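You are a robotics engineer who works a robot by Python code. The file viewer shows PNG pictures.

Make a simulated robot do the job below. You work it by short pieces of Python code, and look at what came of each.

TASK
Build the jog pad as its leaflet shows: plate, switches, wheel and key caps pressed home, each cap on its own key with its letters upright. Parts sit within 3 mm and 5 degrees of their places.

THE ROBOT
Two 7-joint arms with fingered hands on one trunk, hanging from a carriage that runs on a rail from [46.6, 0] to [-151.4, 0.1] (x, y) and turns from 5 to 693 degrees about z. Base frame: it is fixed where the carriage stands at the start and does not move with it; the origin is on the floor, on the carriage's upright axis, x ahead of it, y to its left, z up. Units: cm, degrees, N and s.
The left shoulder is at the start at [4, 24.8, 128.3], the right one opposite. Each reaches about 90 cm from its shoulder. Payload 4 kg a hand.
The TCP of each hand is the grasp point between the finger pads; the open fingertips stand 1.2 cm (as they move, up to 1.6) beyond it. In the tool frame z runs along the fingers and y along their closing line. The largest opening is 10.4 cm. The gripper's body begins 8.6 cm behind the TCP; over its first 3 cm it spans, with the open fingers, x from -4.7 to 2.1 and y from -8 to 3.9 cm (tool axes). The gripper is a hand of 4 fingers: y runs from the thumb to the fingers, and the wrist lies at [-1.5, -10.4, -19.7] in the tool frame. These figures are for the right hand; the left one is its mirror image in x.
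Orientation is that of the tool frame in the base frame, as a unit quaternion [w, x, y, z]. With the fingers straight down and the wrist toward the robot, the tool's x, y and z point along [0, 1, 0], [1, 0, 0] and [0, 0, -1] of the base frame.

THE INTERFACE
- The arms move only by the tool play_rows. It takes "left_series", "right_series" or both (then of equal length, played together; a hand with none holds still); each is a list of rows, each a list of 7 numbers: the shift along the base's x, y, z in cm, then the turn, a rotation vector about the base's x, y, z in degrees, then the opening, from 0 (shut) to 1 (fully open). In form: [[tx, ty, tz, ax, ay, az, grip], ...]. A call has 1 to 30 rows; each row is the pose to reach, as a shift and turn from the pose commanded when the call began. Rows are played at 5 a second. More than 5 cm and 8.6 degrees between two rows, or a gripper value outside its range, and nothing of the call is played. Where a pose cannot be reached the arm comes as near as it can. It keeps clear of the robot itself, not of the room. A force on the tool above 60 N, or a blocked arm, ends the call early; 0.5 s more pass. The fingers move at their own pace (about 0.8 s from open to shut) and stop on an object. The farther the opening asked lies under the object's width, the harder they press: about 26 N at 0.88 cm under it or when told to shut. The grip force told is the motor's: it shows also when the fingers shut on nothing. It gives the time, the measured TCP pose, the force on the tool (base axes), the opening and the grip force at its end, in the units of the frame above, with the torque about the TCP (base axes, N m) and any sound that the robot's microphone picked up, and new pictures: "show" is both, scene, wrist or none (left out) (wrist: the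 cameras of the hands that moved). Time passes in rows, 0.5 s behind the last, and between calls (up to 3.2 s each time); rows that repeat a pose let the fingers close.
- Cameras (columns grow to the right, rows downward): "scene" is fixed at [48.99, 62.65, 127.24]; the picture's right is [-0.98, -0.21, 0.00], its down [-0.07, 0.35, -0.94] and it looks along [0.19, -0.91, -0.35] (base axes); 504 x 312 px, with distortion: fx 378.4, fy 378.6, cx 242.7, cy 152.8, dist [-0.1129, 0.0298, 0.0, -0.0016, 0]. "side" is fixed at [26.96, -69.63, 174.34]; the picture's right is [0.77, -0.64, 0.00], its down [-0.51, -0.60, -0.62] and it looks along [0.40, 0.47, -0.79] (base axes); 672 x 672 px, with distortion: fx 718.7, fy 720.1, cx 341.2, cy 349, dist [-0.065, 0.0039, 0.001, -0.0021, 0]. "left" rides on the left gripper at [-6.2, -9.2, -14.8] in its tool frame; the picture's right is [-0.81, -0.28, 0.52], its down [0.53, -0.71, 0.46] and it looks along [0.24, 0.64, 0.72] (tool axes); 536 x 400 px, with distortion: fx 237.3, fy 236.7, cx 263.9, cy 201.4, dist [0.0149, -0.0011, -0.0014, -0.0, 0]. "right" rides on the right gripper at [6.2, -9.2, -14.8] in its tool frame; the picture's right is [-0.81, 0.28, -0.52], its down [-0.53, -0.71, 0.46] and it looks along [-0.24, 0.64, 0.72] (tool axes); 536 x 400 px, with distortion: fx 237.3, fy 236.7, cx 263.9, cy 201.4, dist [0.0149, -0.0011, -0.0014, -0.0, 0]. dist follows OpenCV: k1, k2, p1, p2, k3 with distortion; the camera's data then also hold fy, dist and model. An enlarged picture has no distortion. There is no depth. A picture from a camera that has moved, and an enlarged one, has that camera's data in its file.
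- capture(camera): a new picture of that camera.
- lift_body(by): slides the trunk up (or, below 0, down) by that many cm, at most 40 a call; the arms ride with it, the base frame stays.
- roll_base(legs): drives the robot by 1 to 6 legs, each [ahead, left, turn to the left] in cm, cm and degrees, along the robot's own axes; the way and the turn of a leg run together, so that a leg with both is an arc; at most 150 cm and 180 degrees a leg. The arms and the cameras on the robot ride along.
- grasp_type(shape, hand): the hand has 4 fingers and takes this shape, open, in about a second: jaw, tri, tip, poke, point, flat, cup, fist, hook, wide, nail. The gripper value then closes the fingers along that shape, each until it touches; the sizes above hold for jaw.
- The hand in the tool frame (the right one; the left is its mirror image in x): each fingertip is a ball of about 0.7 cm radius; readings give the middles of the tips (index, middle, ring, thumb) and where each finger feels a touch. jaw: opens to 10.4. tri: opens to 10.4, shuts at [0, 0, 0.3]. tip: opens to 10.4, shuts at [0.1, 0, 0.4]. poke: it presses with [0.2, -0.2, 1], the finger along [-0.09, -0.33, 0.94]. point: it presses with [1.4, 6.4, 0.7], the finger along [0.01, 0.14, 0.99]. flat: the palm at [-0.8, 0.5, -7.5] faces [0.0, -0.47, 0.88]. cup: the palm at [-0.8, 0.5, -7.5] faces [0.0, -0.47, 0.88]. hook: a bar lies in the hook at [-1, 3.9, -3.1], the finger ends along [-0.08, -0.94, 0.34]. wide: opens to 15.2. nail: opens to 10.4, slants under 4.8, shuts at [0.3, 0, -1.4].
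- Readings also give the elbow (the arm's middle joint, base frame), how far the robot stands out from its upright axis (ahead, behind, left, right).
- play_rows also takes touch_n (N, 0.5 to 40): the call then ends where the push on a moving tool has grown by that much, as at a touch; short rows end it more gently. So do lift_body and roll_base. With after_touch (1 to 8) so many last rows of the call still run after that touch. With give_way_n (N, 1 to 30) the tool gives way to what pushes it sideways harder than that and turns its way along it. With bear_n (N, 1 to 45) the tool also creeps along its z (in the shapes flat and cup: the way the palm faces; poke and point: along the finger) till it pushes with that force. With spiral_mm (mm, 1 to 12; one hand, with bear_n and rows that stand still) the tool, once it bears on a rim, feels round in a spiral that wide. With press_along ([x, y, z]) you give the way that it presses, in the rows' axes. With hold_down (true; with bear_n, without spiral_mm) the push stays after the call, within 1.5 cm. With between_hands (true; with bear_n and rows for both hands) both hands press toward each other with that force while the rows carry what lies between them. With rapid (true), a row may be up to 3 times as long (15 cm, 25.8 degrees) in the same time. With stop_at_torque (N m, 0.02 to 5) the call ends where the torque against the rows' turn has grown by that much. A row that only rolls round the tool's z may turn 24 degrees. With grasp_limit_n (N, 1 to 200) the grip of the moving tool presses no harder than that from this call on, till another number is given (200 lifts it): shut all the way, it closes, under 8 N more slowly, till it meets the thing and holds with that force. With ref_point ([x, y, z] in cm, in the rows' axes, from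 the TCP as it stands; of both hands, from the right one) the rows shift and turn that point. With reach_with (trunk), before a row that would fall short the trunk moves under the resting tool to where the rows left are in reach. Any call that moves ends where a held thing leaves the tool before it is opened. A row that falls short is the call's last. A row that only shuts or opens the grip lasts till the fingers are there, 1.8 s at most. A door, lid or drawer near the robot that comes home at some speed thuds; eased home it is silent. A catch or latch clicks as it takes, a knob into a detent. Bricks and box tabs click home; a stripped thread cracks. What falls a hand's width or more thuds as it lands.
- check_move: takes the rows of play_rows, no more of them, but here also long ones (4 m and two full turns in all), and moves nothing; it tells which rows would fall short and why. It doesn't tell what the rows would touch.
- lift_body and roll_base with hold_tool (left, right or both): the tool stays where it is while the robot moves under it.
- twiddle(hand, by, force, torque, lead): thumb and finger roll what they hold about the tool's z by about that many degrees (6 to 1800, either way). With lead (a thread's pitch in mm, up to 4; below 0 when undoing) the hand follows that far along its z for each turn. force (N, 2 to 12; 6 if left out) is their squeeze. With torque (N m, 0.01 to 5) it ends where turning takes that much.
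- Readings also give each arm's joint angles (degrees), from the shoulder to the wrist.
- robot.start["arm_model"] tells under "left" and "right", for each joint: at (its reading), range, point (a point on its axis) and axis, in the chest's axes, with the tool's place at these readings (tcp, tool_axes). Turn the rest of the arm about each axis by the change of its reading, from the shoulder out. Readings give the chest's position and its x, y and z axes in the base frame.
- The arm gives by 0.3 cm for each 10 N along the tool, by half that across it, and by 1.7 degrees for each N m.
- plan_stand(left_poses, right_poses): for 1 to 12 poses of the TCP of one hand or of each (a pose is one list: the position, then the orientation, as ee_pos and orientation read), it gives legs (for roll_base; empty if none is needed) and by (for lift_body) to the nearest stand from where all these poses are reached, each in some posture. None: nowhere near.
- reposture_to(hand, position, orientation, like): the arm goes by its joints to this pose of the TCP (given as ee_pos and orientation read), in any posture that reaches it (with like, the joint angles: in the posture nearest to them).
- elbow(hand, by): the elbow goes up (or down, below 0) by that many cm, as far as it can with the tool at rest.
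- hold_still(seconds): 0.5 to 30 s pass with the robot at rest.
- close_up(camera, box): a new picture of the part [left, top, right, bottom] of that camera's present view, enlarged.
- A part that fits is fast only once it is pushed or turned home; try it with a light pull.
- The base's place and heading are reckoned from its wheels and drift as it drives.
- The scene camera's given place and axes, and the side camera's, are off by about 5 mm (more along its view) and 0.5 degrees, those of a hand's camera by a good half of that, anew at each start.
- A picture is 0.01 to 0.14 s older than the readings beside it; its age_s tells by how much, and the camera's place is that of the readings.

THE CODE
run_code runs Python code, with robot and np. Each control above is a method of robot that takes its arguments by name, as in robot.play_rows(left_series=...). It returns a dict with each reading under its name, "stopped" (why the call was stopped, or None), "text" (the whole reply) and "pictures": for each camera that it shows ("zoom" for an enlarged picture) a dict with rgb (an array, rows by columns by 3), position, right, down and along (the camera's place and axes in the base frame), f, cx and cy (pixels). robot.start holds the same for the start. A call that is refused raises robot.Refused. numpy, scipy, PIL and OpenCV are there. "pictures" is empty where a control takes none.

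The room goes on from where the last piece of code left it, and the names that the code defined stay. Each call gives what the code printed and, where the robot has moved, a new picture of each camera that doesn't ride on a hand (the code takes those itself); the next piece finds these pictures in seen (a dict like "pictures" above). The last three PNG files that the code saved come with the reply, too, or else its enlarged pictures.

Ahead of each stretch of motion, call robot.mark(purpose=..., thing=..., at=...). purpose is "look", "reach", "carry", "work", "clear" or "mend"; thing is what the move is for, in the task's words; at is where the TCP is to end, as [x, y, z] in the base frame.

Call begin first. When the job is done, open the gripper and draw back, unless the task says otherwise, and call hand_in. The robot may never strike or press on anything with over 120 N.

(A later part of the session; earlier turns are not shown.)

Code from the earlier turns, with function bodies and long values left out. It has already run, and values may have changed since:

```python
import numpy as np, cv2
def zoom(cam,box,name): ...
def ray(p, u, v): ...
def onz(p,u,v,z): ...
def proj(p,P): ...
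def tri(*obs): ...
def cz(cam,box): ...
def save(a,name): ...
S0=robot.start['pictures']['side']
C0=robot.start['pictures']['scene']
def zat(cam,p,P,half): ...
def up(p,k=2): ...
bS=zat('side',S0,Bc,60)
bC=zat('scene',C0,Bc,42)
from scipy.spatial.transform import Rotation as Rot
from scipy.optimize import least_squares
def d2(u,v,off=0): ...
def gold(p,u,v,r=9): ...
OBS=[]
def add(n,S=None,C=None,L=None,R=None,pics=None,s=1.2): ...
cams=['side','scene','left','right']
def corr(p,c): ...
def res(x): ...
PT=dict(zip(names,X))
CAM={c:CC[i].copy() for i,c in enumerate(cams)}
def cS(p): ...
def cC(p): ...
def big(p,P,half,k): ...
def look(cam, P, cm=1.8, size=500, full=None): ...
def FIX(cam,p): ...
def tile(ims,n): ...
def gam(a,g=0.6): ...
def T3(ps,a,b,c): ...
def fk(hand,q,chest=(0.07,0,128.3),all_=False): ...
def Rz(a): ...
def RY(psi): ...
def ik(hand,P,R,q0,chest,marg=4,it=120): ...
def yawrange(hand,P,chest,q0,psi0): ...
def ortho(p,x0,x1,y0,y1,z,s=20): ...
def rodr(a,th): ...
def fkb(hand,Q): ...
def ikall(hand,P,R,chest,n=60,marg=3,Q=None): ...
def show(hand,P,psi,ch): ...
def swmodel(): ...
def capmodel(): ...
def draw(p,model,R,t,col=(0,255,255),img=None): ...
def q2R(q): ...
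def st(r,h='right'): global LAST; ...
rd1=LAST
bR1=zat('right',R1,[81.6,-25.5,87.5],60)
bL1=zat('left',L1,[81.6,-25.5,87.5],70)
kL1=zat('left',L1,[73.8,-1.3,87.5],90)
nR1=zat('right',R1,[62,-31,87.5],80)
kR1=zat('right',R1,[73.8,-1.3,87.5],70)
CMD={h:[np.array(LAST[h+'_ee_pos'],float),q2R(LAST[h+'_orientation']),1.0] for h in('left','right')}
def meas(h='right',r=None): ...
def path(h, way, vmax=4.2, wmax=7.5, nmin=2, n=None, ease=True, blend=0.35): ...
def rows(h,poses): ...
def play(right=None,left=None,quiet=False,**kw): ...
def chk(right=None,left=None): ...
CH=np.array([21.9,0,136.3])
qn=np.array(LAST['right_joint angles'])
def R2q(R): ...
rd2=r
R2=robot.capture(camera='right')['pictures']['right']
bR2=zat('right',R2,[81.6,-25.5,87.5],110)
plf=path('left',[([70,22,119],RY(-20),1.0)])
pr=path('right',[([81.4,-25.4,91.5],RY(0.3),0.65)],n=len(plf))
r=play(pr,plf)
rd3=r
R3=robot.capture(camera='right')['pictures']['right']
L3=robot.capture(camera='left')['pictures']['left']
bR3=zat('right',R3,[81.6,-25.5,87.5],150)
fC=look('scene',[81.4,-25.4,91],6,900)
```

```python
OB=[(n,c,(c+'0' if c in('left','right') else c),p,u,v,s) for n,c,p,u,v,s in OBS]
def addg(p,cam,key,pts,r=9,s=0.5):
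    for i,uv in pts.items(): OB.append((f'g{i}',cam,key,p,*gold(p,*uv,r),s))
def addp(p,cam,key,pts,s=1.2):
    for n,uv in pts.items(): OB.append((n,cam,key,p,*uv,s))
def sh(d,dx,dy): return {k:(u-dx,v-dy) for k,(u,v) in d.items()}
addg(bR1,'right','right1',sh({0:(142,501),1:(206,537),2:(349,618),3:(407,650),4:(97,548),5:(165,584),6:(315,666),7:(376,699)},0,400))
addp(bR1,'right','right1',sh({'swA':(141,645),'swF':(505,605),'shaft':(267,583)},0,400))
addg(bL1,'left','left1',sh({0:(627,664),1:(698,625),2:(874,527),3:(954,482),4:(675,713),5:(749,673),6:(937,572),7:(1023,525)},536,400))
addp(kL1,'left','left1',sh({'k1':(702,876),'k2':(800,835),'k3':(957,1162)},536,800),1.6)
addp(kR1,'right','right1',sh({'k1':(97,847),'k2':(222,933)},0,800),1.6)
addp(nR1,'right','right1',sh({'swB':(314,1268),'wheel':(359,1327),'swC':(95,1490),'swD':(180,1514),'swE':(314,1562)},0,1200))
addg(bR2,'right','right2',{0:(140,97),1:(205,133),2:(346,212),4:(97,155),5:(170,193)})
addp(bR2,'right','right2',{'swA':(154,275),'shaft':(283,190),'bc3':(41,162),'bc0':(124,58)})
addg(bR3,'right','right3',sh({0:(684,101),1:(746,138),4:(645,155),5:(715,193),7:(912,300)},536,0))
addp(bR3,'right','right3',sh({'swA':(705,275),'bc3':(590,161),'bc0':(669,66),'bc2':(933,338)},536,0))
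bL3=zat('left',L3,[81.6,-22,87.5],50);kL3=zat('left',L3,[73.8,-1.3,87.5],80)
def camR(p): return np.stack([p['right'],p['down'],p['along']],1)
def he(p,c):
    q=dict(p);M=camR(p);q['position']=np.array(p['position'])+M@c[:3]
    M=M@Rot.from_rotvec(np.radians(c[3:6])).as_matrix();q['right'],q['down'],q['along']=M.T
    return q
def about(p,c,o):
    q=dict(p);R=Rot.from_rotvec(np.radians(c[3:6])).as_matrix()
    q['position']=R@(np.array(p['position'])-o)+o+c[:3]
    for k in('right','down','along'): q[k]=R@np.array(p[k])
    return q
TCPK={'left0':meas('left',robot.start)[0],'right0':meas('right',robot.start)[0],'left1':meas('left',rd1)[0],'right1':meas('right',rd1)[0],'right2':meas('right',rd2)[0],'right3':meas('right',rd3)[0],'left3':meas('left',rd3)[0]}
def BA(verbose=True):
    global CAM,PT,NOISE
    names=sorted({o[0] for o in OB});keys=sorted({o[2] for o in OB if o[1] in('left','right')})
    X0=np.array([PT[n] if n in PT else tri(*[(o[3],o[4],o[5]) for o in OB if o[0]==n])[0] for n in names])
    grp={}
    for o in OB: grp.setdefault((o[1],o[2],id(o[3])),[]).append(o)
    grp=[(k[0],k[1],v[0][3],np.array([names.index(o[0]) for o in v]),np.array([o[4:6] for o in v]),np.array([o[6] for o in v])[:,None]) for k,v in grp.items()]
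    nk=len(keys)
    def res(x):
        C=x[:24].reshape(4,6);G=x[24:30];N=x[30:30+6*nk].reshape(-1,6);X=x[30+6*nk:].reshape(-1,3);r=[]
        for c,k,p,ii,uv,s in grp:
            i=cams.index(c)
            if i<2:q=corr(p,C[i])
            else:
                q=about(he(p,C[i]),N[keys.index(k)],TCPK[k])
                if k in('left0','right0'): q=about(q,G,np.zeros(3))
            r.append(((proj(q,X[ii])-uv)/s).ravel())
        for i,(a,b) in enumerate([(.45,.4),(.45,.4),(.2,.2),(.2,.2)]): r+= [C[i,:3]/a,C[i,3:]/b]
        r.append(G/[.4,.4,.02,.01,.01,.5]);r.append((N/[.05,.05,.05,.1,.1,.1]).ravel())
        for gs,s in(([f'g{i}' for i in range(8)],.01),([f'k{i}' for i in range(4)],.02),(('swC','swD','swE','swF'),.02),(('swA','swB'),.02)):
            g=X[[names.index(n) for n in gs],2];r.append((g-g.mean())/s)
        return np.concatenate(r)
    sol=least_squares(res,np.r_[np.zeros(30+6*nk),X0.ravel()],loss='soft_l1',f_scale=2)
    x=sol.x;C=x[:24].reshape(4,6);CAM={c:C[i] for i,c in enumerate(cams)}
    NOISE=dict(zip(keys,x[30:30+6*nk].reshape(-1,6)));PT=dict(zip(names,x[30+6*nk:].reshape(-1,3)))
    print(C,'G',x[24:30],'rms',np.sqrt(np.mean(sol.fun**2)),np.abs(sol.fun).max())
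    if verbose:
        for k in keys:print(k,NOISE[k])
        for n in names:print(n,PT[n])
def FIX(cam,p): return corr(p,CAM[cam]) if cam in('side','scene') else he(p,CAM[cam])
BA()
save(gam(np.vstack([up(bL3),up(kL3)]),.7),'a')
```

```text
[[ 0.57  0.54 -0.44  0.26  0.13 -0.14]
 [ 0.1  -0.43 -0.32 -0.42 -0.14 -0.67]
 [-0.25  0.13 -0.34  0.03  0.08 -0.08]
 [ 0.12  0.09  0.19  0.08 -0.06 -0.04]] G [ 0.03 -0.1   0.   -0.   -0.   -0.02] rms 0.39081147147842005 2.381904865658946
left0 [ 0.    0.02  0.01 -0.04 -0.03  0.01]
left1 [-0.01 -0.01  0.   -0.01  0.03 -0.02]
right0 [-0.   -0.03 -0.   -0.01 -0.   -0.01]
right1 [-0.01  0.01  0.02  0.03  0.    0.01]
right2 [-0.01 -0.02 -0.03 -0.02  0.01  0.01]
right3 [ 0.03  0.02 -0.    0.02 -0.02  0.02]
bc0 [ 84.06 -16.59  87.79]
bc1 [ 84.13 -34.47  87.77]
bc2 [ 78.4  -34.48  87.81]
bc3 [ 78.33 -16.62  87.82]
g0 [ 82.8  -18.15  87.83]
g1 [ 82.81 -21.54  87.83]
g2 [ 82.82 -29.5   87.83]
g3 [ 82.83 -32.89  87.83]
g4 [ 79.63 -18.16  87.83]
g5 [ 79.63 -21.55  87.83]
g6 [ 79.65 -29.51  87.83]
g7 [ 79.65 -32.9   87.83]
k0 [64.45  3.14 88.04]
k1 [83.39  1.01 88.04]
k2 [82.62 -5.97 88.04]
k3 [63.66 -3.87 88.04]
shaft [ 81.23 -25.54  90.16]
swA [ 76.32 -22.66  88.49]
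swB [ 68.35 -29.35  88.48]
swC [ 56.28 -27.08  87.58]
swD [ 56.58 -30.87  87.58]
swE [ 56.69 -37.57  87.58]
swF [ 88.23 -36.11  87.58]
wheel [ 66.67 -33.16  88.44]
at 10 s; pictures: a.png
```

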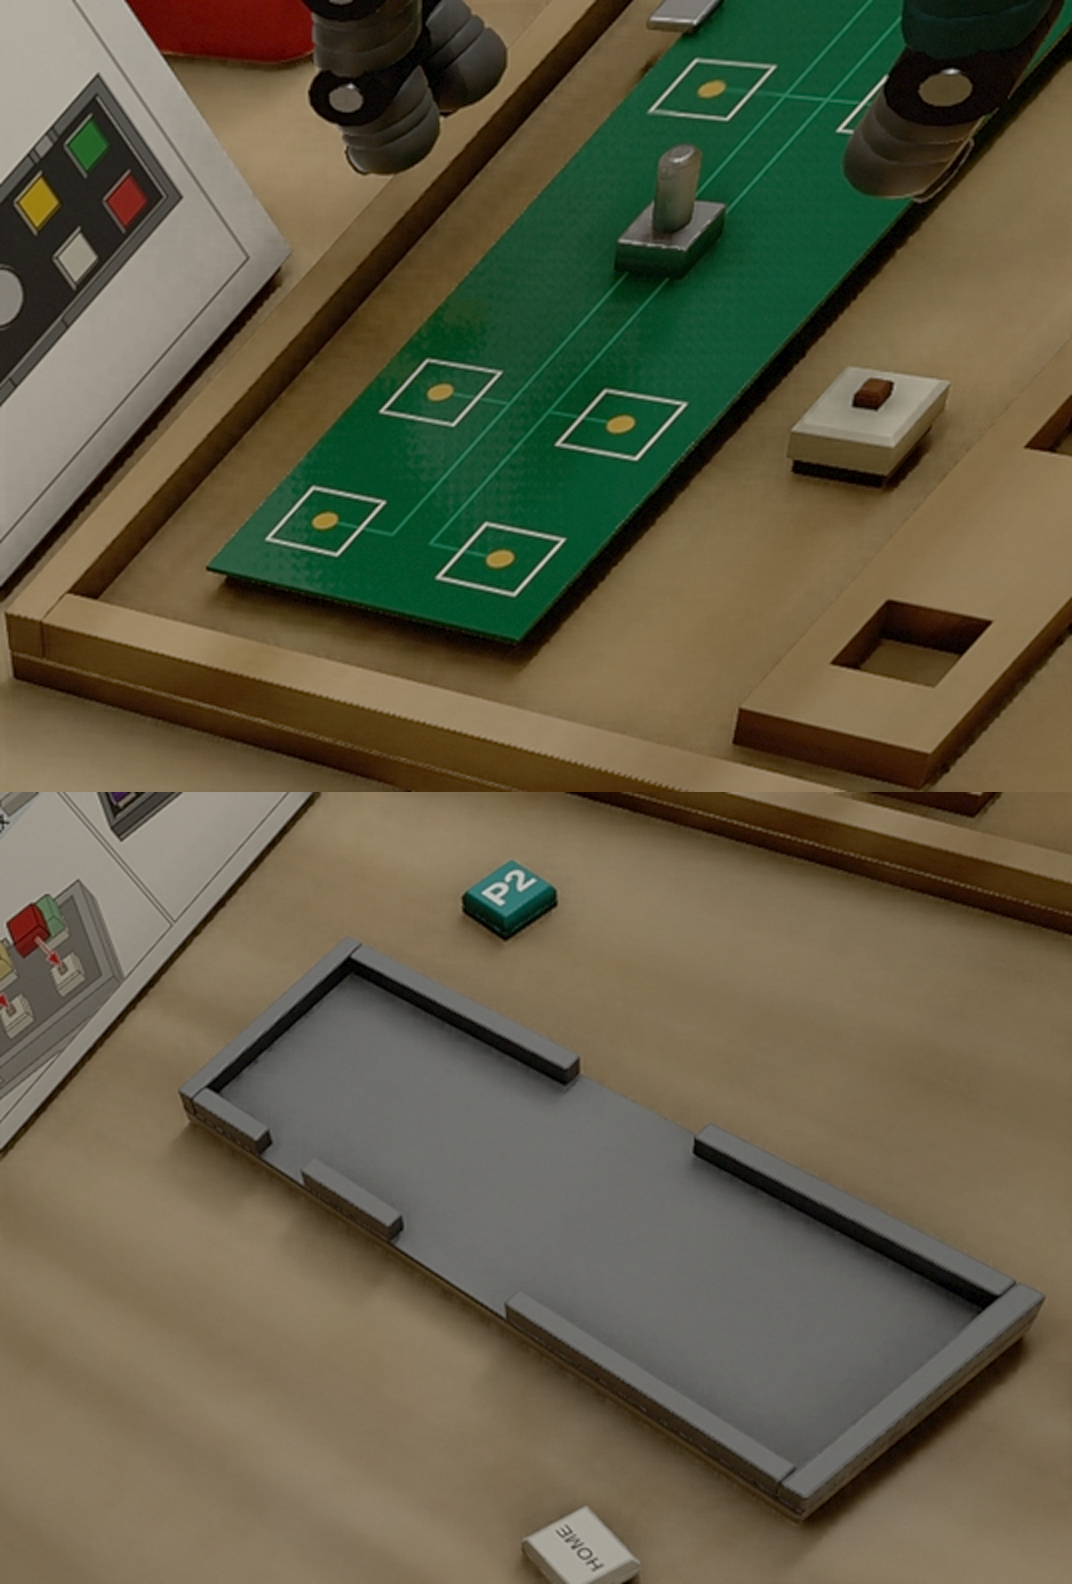

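```python
addg(bL3,'left','left3',{0:d2(325,521),1:d2(441,392),3:d2(712,89),4:d2(499,559),5:d2(621,424)},12)
addp(bL3,'left','left3',{'swA':d2(876,385),'bc0':d2(206,568),'bc3':d2(519,639),'shaft':d2(683,153)})
addp(kL3,'left','left3',{'k0':d2(803,1498,792),'k1':d2(179,1093,792),'k2':d2(350,937,792),'k3':d2(1044,1298,792)},1.6)
def tipsW(h='right',r=None):
    r=r or LAST;P,R=meas(h,r);return np.array(r[h+'_fingertips'])@R.T+P
def ball(p,C,rad=0.7,img=None,col=(0,255,255)):
    im=gam(p['rgb'],.55).copy() if img is None else img
    d=C-p['position'];d/=np.linalg.norm(d);a=np.cross(d,[0,0,1.]);a/=np.linalg.norm(a);b=np.cross(d,a)
    th=np.linspace(0,2*np.pi,25)[:-1,None]
    for u,v in proj(p,C+rad*(np.cos(th)*a+np.sin(th)*b)): cv2.circle(im,(int(u*16),int(v*16)),20,col,-1,cv2.LINE_AA,4)
    return im
def rawlook(cam,full,P,cm,size=450):
    z=zat(cam,FIX(cam,full),P,max(full['rgb'].shape[1]/12, full['f']*cm*1.1/((np.array(P)-full['position'])@full['along'])*full['rgb'].shape[1]/full['rgb'].shape[0]))
    zf=FIX(cam,z);h=z['f']*cm/((np.array(P)-z['position'])@z['along'])
    u,v=proj(zf,P)[0];k=size/(2*h);u0=int(round(u-h));v0=int(round(v-h))
    M=np.array([[k,0,-u0*k+(k-1)/2],[0,k,-v0*k+(k-1)/2]],float)
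    q=dict(z);q['rgb']=cv2.warpAffine(z['rgb'],M,(size,size),flags=cv2.INTER_CUBIC)
    q['f']=z['f']*k;q['cx']=z['cx']*k+M[0,2];q['cy']=z['cy']*k+M[1,2]
    return q
T=tipsW();print(T)
V=[('scene',C0,0),('left',L3,0),('right',R3,0),('scene',C0,3),('left',L3,3),('right',R3,1)]
tv=[rawlook(c,f,T[i],1.6) for c,f,i in V]
save(tile([ball(FIX(c,p),T[i]) for p,(c,f,i) in zip(tv,V)],3),'a')
```

```text
[[ 85.37 -24.64  91.04]
 [ 85.28 -26.37  91.06]
 [ 80.71 -27.91  97.08]
 [ 77.75 -25.42  91.11]]
at 10 s; pictures: a.png
```

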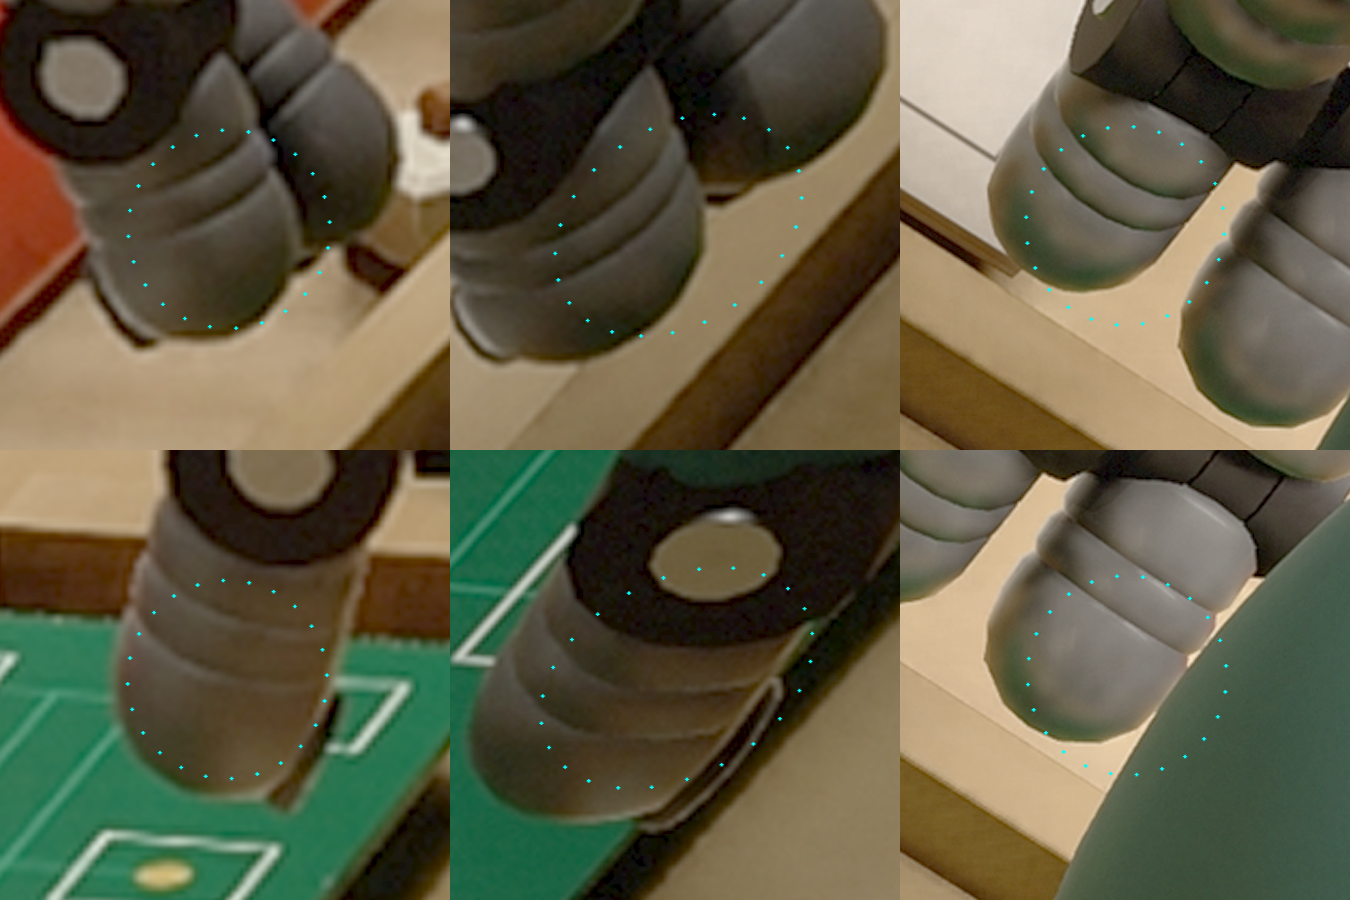

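```python
TOOLPT={}  # name -> (key, world position by readings)
for (c,f,i),p,uv in zip(V,tv,[(198,238),(131,247),(186,191),(222,236),(166,248),(182,192)]):
    n=f'tip3_{i}';TOOLPT[n]=('right3',T[i]);PT[n]=T[i]
    OB.append((n,c,c if c=='scene' else c+'3',p,*uv,5.0))
def BA(verbose=True):
    global CAM,PT,NOISE
    names=sorted({o[0] for o in OB});keys=sorted({o[2] for o in OB if o[1] in('left','right')}|{k for k,_ in TOOLPT.values()})
    X0=np.array([PT[n] if n in PT else tri(*[(FIX(o[1],o[3]),o[4],o[5]) for o in OB if o[0]==n])[0] for n in names])
    grp={}
    for o in OB: grp.setdefault((o[1],o[2],id(o[3])),[]).append(o)
    grp=[(k[0],k[1],v[0][3],np.array([names.index(o[0]) for o in v]),np.array([o[4:6] for o in v]),np.array([o[6] for o in v])[:,None]) for k,v in grp.items()]
    nk=len(keys)
    def res(x):
        C=x[:24].reshape(4,6);G=x[24:30];N=x[30:30+6*nk].reshape(-1,6);X=x[30+6*nk:].reshape(-1,3);r=[]
        for c,k,p,ii,uv,s in grp:
            i=cams.index(c)
            if i<2:q=corr(p,C[i])
            else:
                q=about(he(p,C[i]),N[keys.index(k)],TCPK[k])
                if k in('left0','right0'): q=about(q,G,np.zeros(3))
            r.append(((proj(q,X[ii])-uv)/s).ravel())
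        for n,(k,W) in TOOLPT.items():
            if n in names:r.append((X[names.index(n)]-W-N[keys.index(k),:3])/0.04)
        for i,(a,b) in enumerate([(.45,.4),(.45,.4),(.28,.28),(.28,.28)]): r+= [C[i,:3]/a,C[i,3:]/b]
        r.append(G/[.4,.4,.02,.01,.01,.5]);r.append((N/[.05,.05,.05,.1,.1,.1]).ravel())
        for gs,s in(([f'g{i}' for i in range(8)],.01),([f'k{i}' for i in range(4)],.02),(('swC','swD','swE','swF'),.02),(('swA','swB'),.02)):
            g=X[[names.index(n) for n in gs],2];r.append((g-g.mean())/s)
        return np.concatenate(r)
    sol=least_squares(res,np.r_[np.concatenate([CAM[c] for c in cams]),np.zeros(6+6*nk),X0.ravel()],loss='soft_l1',f_scale=2)
    x=sol.x;C=x[:24].reshape(4,6);CAM={c:C[i] for i,c in enumerate(cams)}
    NOISE=dict(zip(keys,x[30:30+6*nk].reshape(-1,6)));PT=dict(zip(names,x[30+6*nk:].reshape(-1,3)))
    print(C,'G',x[24:30],'rms',np.sqrt(np.mean(sol.fun**2)),np.abs(sol.fun).max())
    if verbose:
        for k in keys:print(k,NOISE[k])
        for n in names:print(n,PT[n],PT[n]-TOOLPT[n][1] if n in TOOLPT else '')
BA()
def FIXK(cam,key,p): return about(he(p,CAM[cam]),NOISE[key],TCPK[key]) if cam in('left','right') else FIX(cam,p)
save(tile([ball(FIXK(c,c+'3',p),PT[f'tip3_{i}']) for p,(c,f,i) in zip(tv,V)],3),'a')
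```

```text
[[ 0.62  0.22 -0.4   0.2   0.15 -0.11]
 [ 0.02 -0.75 -0.46 -0.46 -0.19 -0.64]
 [-0.07  0.1  -0.26  0.14  0.29 -0.12]
 [ 0.38  0.31  0.32  0.1  -0.07 -0.06]] G [ 0.02 -0.17  0.01  0.   -0.    0.02] rms 8.220682669570492 125.45065669830345
left0 [ 0.01  0.01  0.03  0.02 -0.05  0.05]
left1 [-0.01 -0.04 -0.01 -0.01  0.02  0.05]
left3 [ 0.01  0.04 -0.02 -0.04  0.03 -0.14]
right0 [-0.01 -0.01 -0.   -0.01  0.01 -0.03]
right1 [-0.01  0.01  0.02  0.02  0.    0.01]
right2 [-0.02 -0.02 -0.03 -0.02  0.02  0.02]
right3 [ 0.02  0.02  0.01  0.03 -0.03  0.02]
bc0 [ 84.07 -16.93  87.72] 
bc1 [ 84.14 -34.83  87.71] 
bc2 [ 78.41 -34.83  87.76] 
bc3 [ 78.34 -16.96  87.75] 
g0 [ 82.8  -18.5   87.77] 
g1 [ 82.81 -21.89  87.77] 
g2 [ 82.83 -29.85  87.77] 
g3 [ 82.86 -33.23  87.76] 
g4 [ 79.63 -18.51  87.77] 
g5 [ 79.63 -21.9   87.77] 
g6 [ 79.66 -29.86  87.77] 
g7 [ 79.67 -33.25  87.77] 
k0 [64.46  2.84 87.92] 
k1 [83.41  0.7  87.92] 
k2 [82.64 -6.3  87.92] 
k3 [63.67 -4.17 87.92] 
shaft [ 81.22 -25.89  90.11] 
swA [ 76.31 -23.01  88.44] 
swB [ 68.35 -29.7   88.43] 
swC [ 56.29 -27.43  87.51] 
swD [ 56.59 -31.23  87.5 ] 
swE [ 56.7  -37.93  87.51] 
swF [ 88.25 -36.46  87.51] 
tip3_0 [ 85.44 -24.6   91.06] [0.07 0.04 0.02]
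tip3_1 [ 85.31 -26.31  91.06] [0.02 0.06 0.  ]
tip3_3 [ 77.69 -25.45  91.13] [-0.06 -0.03  0.02]
wheel [ 66.68 -33.52  88.37]
at 10 s; pictures: a.png
```

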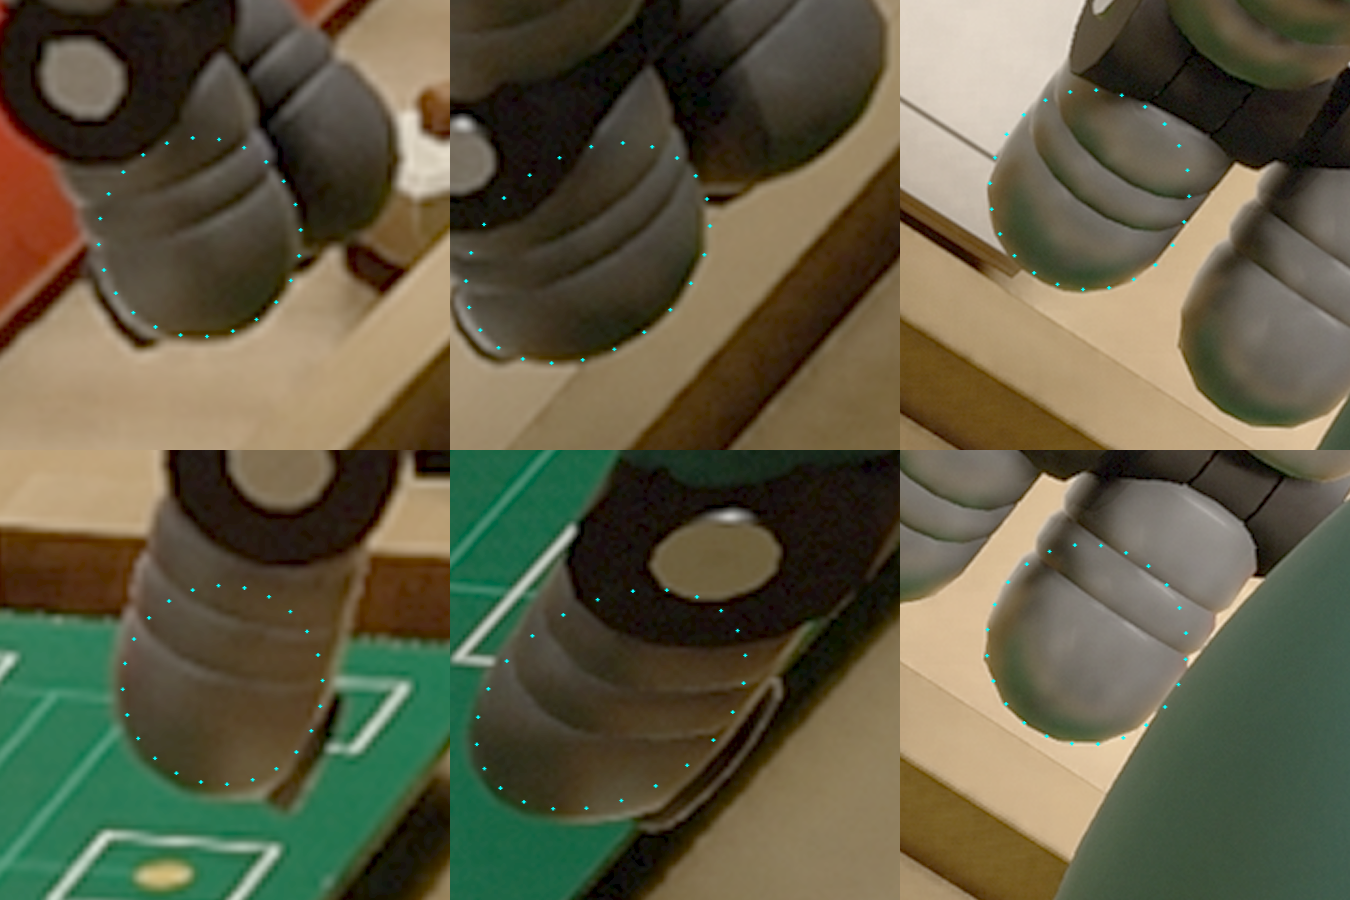

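```python
OB=[(('g2',)+o[1:]) if (o[0]=='g3' and o[2]=='left3') else o for o in OB]
BA()
def F(cam,p): return FIX(cam,p)
print('tray corner top',tri((F('side',bS),192,20),(F('scene',bC),*d2(57,489)),(FIXK('left','left3',bL3),*d2(6,612))))
zt=PT['swC'][2]-1.56;print('table',zt)
R3c=FIXK('right','right3',R3);b3=FIXK('right','right3',bR3)
zr=87.95
print('rim inner top',onz(F('side',bS),189,49,zr),onz(F('side',bS),672,445,zr))
```

```text
[[ 0.48  0.22 -0.41  0.26  0.14 -0.23]
 [ 0.25 -0.59 -0.39 -0.45 -0.14 -0.78]
 [-0.07 -0.05 -0.32  0.07  0.23  0.02]
 [ 0.39  0.29  0.31  0.05 -0.05  0.04]] G [-0.02 -0.07  0.   -0.   -0.   -0.  ] rms 0.4248893677870521 2.5712076938023287
left0 [ 0.    0.03  0.02 -0.03 -0.06  0.03]
left1 [-0.01 -0.01  0.01 -0.01  0.02  0.01]
left3 [-0.   -0.02 -0.02  0.03  0.04 -0.05]
right0 [-0.   -0.03  0.   -0.02 -0.   -0.02]
right1 [-0.02  0.01  0.03  0.03  0.02  0.  ]
right2 [-0.01 -0.01 -0.03 -0.01  0.01  0.01]
right3 [ 0.03  0.03 -0.    0.03 -0.03  0.02]
bc0 [ 84.11 -16.92  87.7 ] 
bc1 [ 84.14 -34.84  87.69] 
bc2 [ 78.41 -34.83  87.74] 
bc3 [ 78.37 -16.94  87.73] 
g0 [ 82.84 -18.49  87.75] 
g1 [ 82.84 -21.88  87.75] 
g2 [ 82.84 -29.86  87.75] 
g3 [ 82.84 -33.25  87.75] 
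g4 [ 79.66 -18.49  87.75] 
g5 [ 79.66 -21.88  87.75] 
g6 [ 79.66 -29.86  87.75] 
g7 [ 79.66 -33.25  87.75] 
k0 [64.5   2.88 87.94] 
k1 [83.47  0.71 87.94] 
k2 [82.68 -6.29 87.94] 
k3 [63.7  -4.13 87.93] 
shaft [ 81.24 -25.88  90.07] 
swA [ 76.34 -22.99  88.42] 
swB [ 68.35 -29.68  88.41] 
swC [ 56.27 -27.38  87.5 ] 
swD [ 56.56 -31.18  87.49] 
swE [ 56.67 -37.89  87.5 ] 
swF [ 88.24 -36.47  87.5 ] 
tip3_0 [ 85.46 -24.59  91.04] [0.09 0.05 0.  ]
tip3_1 [ 85.32 -26.3   91.05] [ 0.04  0.07 -0.01]
tip3_3 [ 77.71 -25.42  91.12] [-0.04 -0.    0.01]
wheel [ 66.66 -33.49  88.36] 
tray corner top (array([ 86.69, -14.59,  87.96]), [0.03, 0.02, 0.02])
table 85.9428358622818
rim inner top [ 85.88 -15.35  87.95] [ 85.86 -34.26  87.95]
at 10 s; pictures: none, as the robot has not moved
```

```python
r=play(path('right',[([80.98,-25.8,89.6],RY(0.2),None),([80.98,-25.8,88.25],None,None)],vmax=1.2),touch_n=3)
def cap(h='right'): return robot.capture(camera=h)['pictures'][h]
def LK(cam,P,cm=2,size=500):
    full={'side':S0,'scene':C0}.get(cam) or cap(cam)
    return FIX(cam,rawlook(cam,full,np.array(P,float),cm,size))
T=tipsW();print(T)
save(gam(tile([LK('scene',[81.3,-25.8,88],5.5,700),LK('left',[81.3,-25.8,88],5.5,700),LK('right',T[0],2.5,700),LK('side',[83,-25.8,88],4,700)],2),.6),'a')
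```

```text
t=11.9 stop=None right P=[ 80.76 -25.89  88.4 ] ypr=[ 0.16 -0.08  0.08] F=[-0.4, 0.6, 1.4] M=[-0.04, -0.11, 0.0] w=6.68 gf=0.1
    right_touch: [-, [-0.82, 5.01, 0.24], -, -]
    right joints allow a turn about the tool's z of: [130.0, -110.0]
    meas-cmd [-0.22 -0.09  0.15] [ 0.08 -0.08 -0.04] tips [[0.74, 4.13, 0.41], [-0.77, 3.96, 0.34], [-2.56, -0.71, -5.5], [-0.03, -4.08, 0.27]] q [34.7, 44.9, -57.5, 88.7, 26.3, -50.8, 48.8]
[[ 84.89 -25.14  88.  ]
 [ 84.72 -26.65  88.06]
 [ 80.05 -28.46  93.9 ]
 [ 76.68 -25.93  88.12]]
at 12 s; pictures: scene, side, a.png
```

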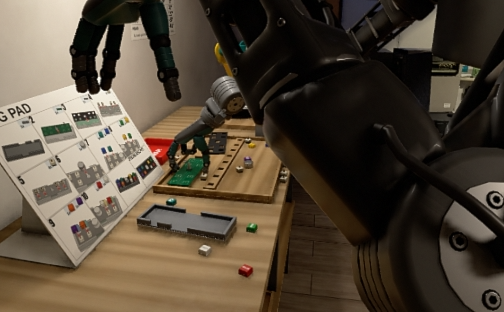

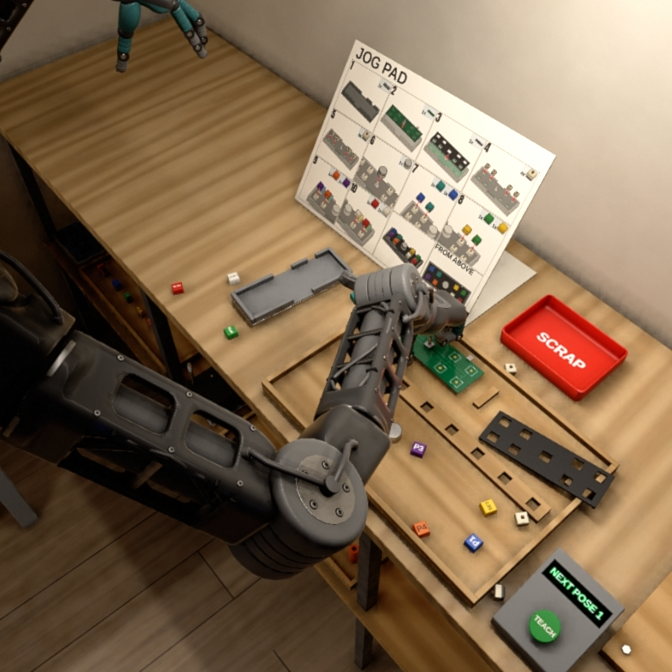

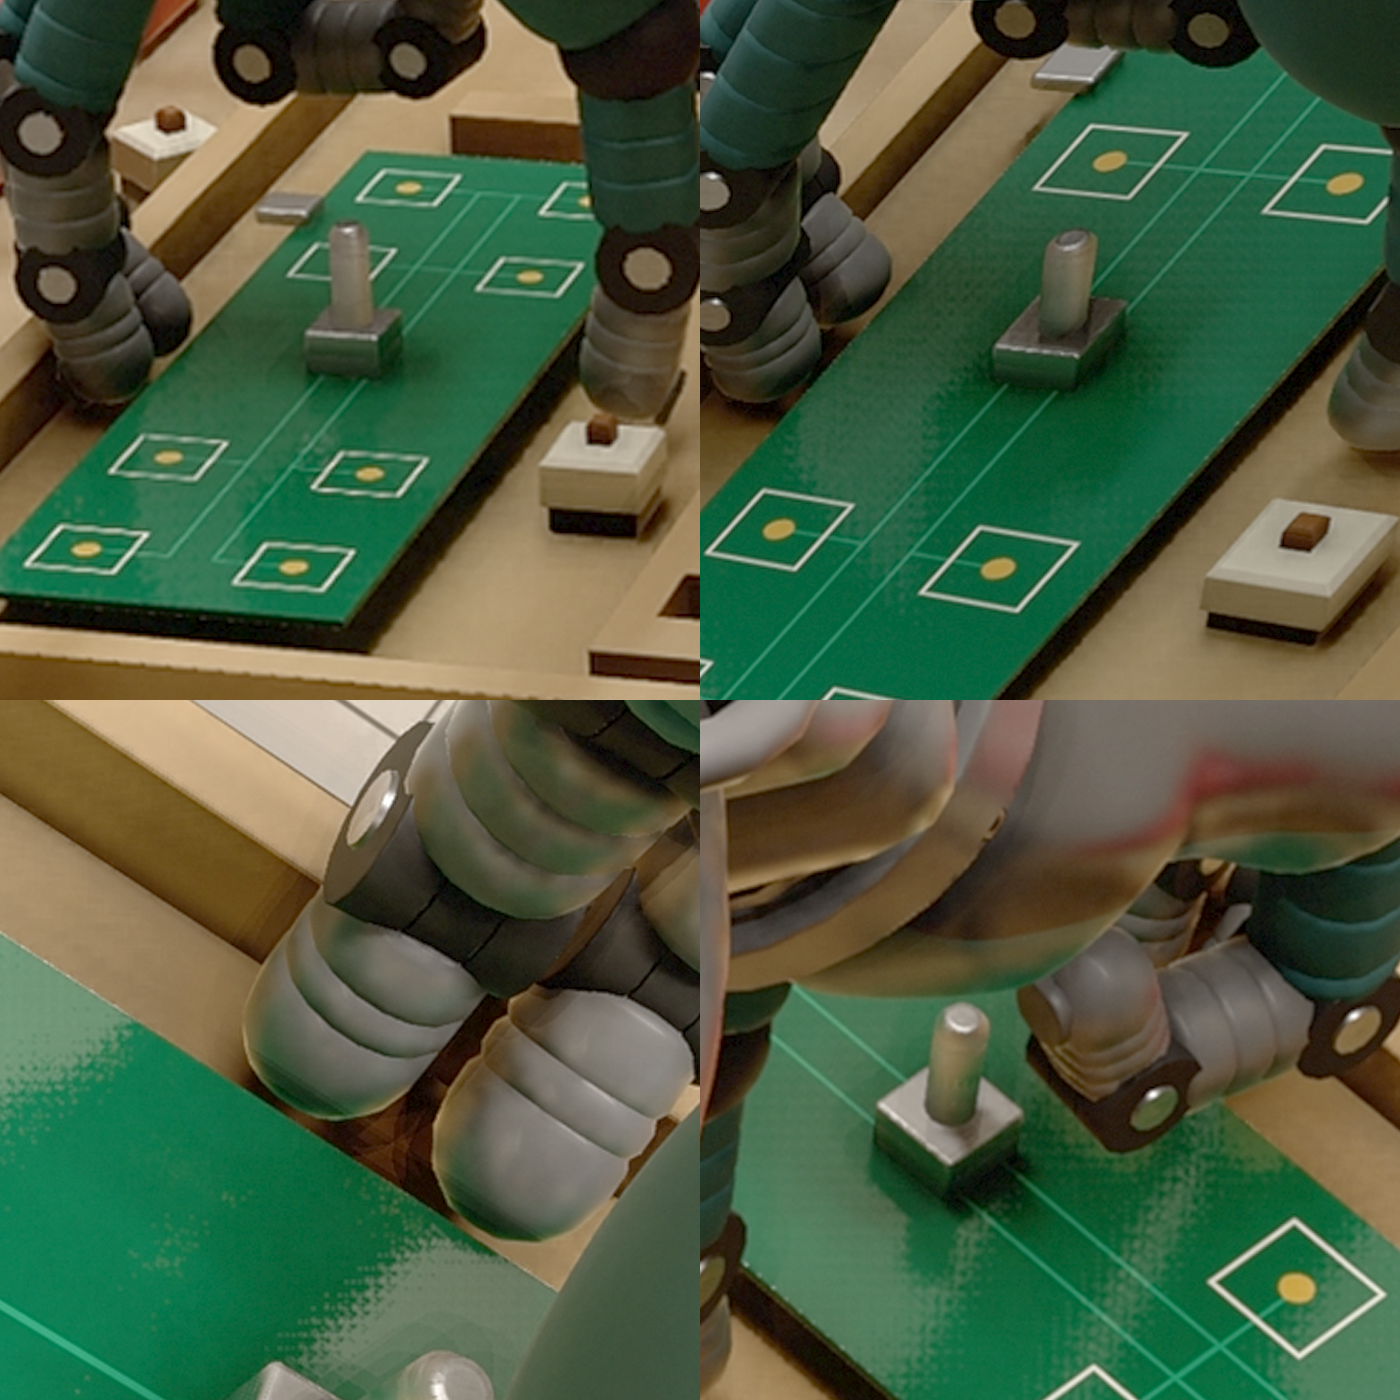

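```python
R_=RY(0.2)
r=play([(np.array([81.1,-25.8,88.25]),R_,0.6),(np.array([81.22,-25.8,88.2]),R_,0.55),(np.array([81.22,-25.8,88.2]),R_,0.0)],grasp_limit_n=10)
T=tipsW();print(T)
save(gam(tile([LK('scene',[81.3,-25.8,88],5.5,700),LK('left',[81.3,-25.8,88],5.5,700),LK('right',T[0],2.5,700),LK('right',[81.3,-23,88],8,700)],2),.6),'a')
```

```text
t=13.6 stop=None right P=[ 81.19 -25.85  88.4 ] ypr=[0.16 0.   0.  ] F=[-0.7, -0.2, 3.0] M=[0.02, 0.06, 0.0] w=5.27 gf=9.4
    right_touch: [[0.77, 2.93, 0.48], [-0.78, 2.93, 0.43], -, [0.04, -2.79, 0.5]]
    right joints allow a turn about the tool's z of: [130.0, -110.0]
    meas-cmd [-0.03 -0.05  0.2 ] [ 0.    0.   -0.04] tips [[0.77, 3.36, 0.41], [-0.77, 3.42, 0.39], [-2.48, -0.74, -6.04], [0.04, -3.29, 0.29]] q [35.0, 44.4, -57.5, 87.8, 26.7, -50.7, 48.2]
[[ 84.55 -25.07  87.99]
 [ 84.61 -26.61  88.01]
 [ 80.46 -28.33  94.44]
 [ 77.9  -25.82  88.11]]
at 14 s; pictures: scene, side, a.png
```

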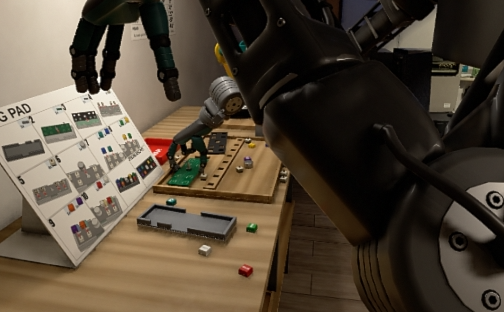

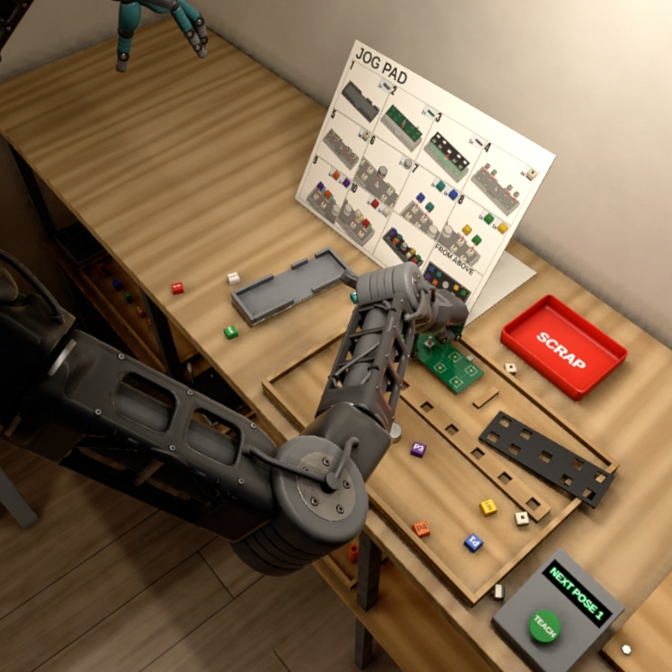

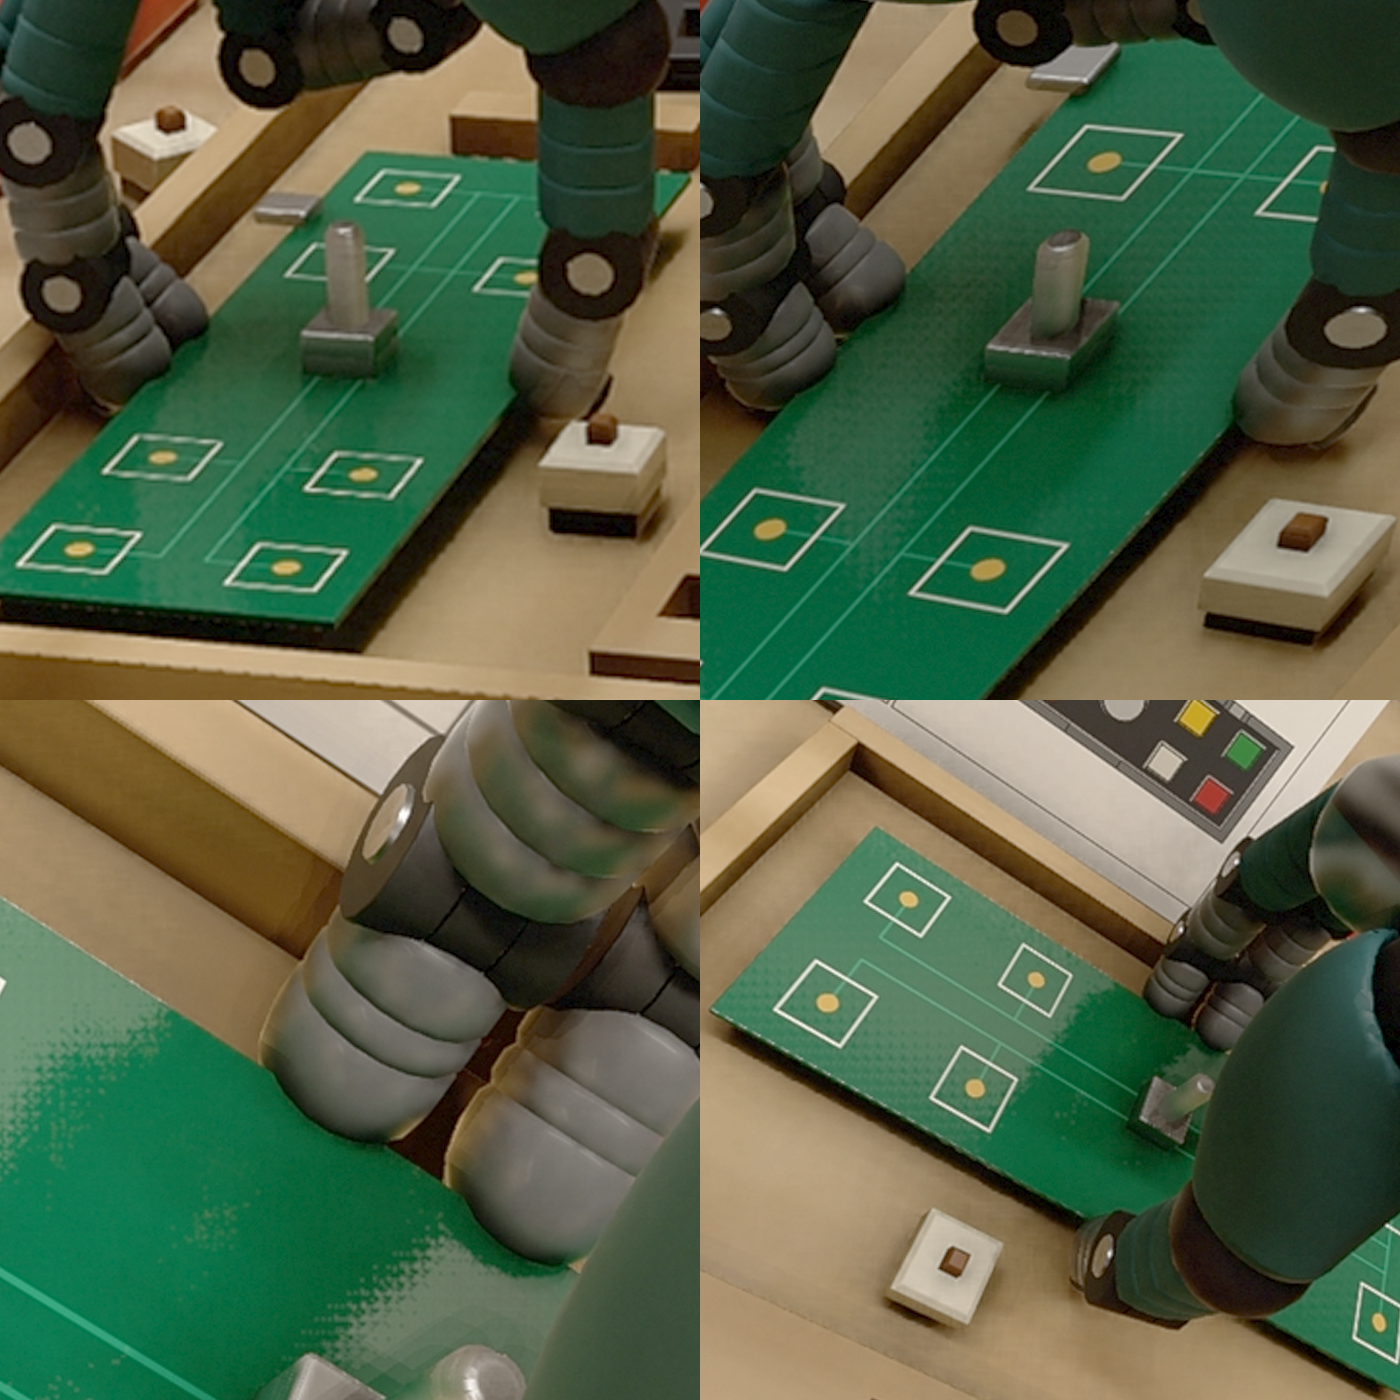

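```python
KC=np.mean([PT[f'k{i}'] for i in range(4)],0);KY=-6.5;print(KC)
robot.mark(purpose='carry',thing='board',at=[73.6,-1.7,88.2])
way=[([81.1,-25.8,91.5],RY(0.2),None),([76,-16,95],RY(35),None),([73.6,-2.2,93],RY(83.2),None),([73.6,-1.7,90.0],RY(83.2),None)]
p1=[(np.array([81.22,-25.8,88.8]),RY(0.2),0.0)]
save_cmd=list(CMD['right']);CMD['right']=[p1[0][0],p1[0][1],0.0]
p=p1+path('right',way,vmax=2.6,wmax=7);CMD['right']=save_cmd
print(len(p))
r=play(p)
rd4=r;R4=cap();L4=cap('left')
save(gam(up(R4),.7),'a')
save(gam(tile([LK('scene',[73.6,-1.7,88.5],11,800),LK('left',[73.6,-1.7,88.5],11,800)],2),.6),'b')
```

```text
[73.59 -1.71 87.94]
17
t=17.4 stop=None right P=[73.61 -1.87 89.84] ypr=[83.12  0.22 -0.13] F=[-0.5, -1.9, 0.0] M=[0.03, 0.03, 0.07] w=3.98 gf=10.3
    right_touch: [-, [-0.73, 3.14, 1.27], -, [-0.48, -2.48, 0.91]]
    right joints allow a turn about the tool's z of: [170.0, -80.0]
    meas-cmd [ 0.01 -0.17 -0.16] [-0.24 -0.1  -0.08] tips [[0.84, 2.44, 0.4], [-0.86, 3.21, 0.4], [-2.48, -0.39, -6.58], [-0.13, -2.25, 0.14]] q [49.4, 27.0, -72.4, 79.0, 80.6, -51.5, -44.2]
at 17 s; pictures: scene, side, a.png, b.png
```

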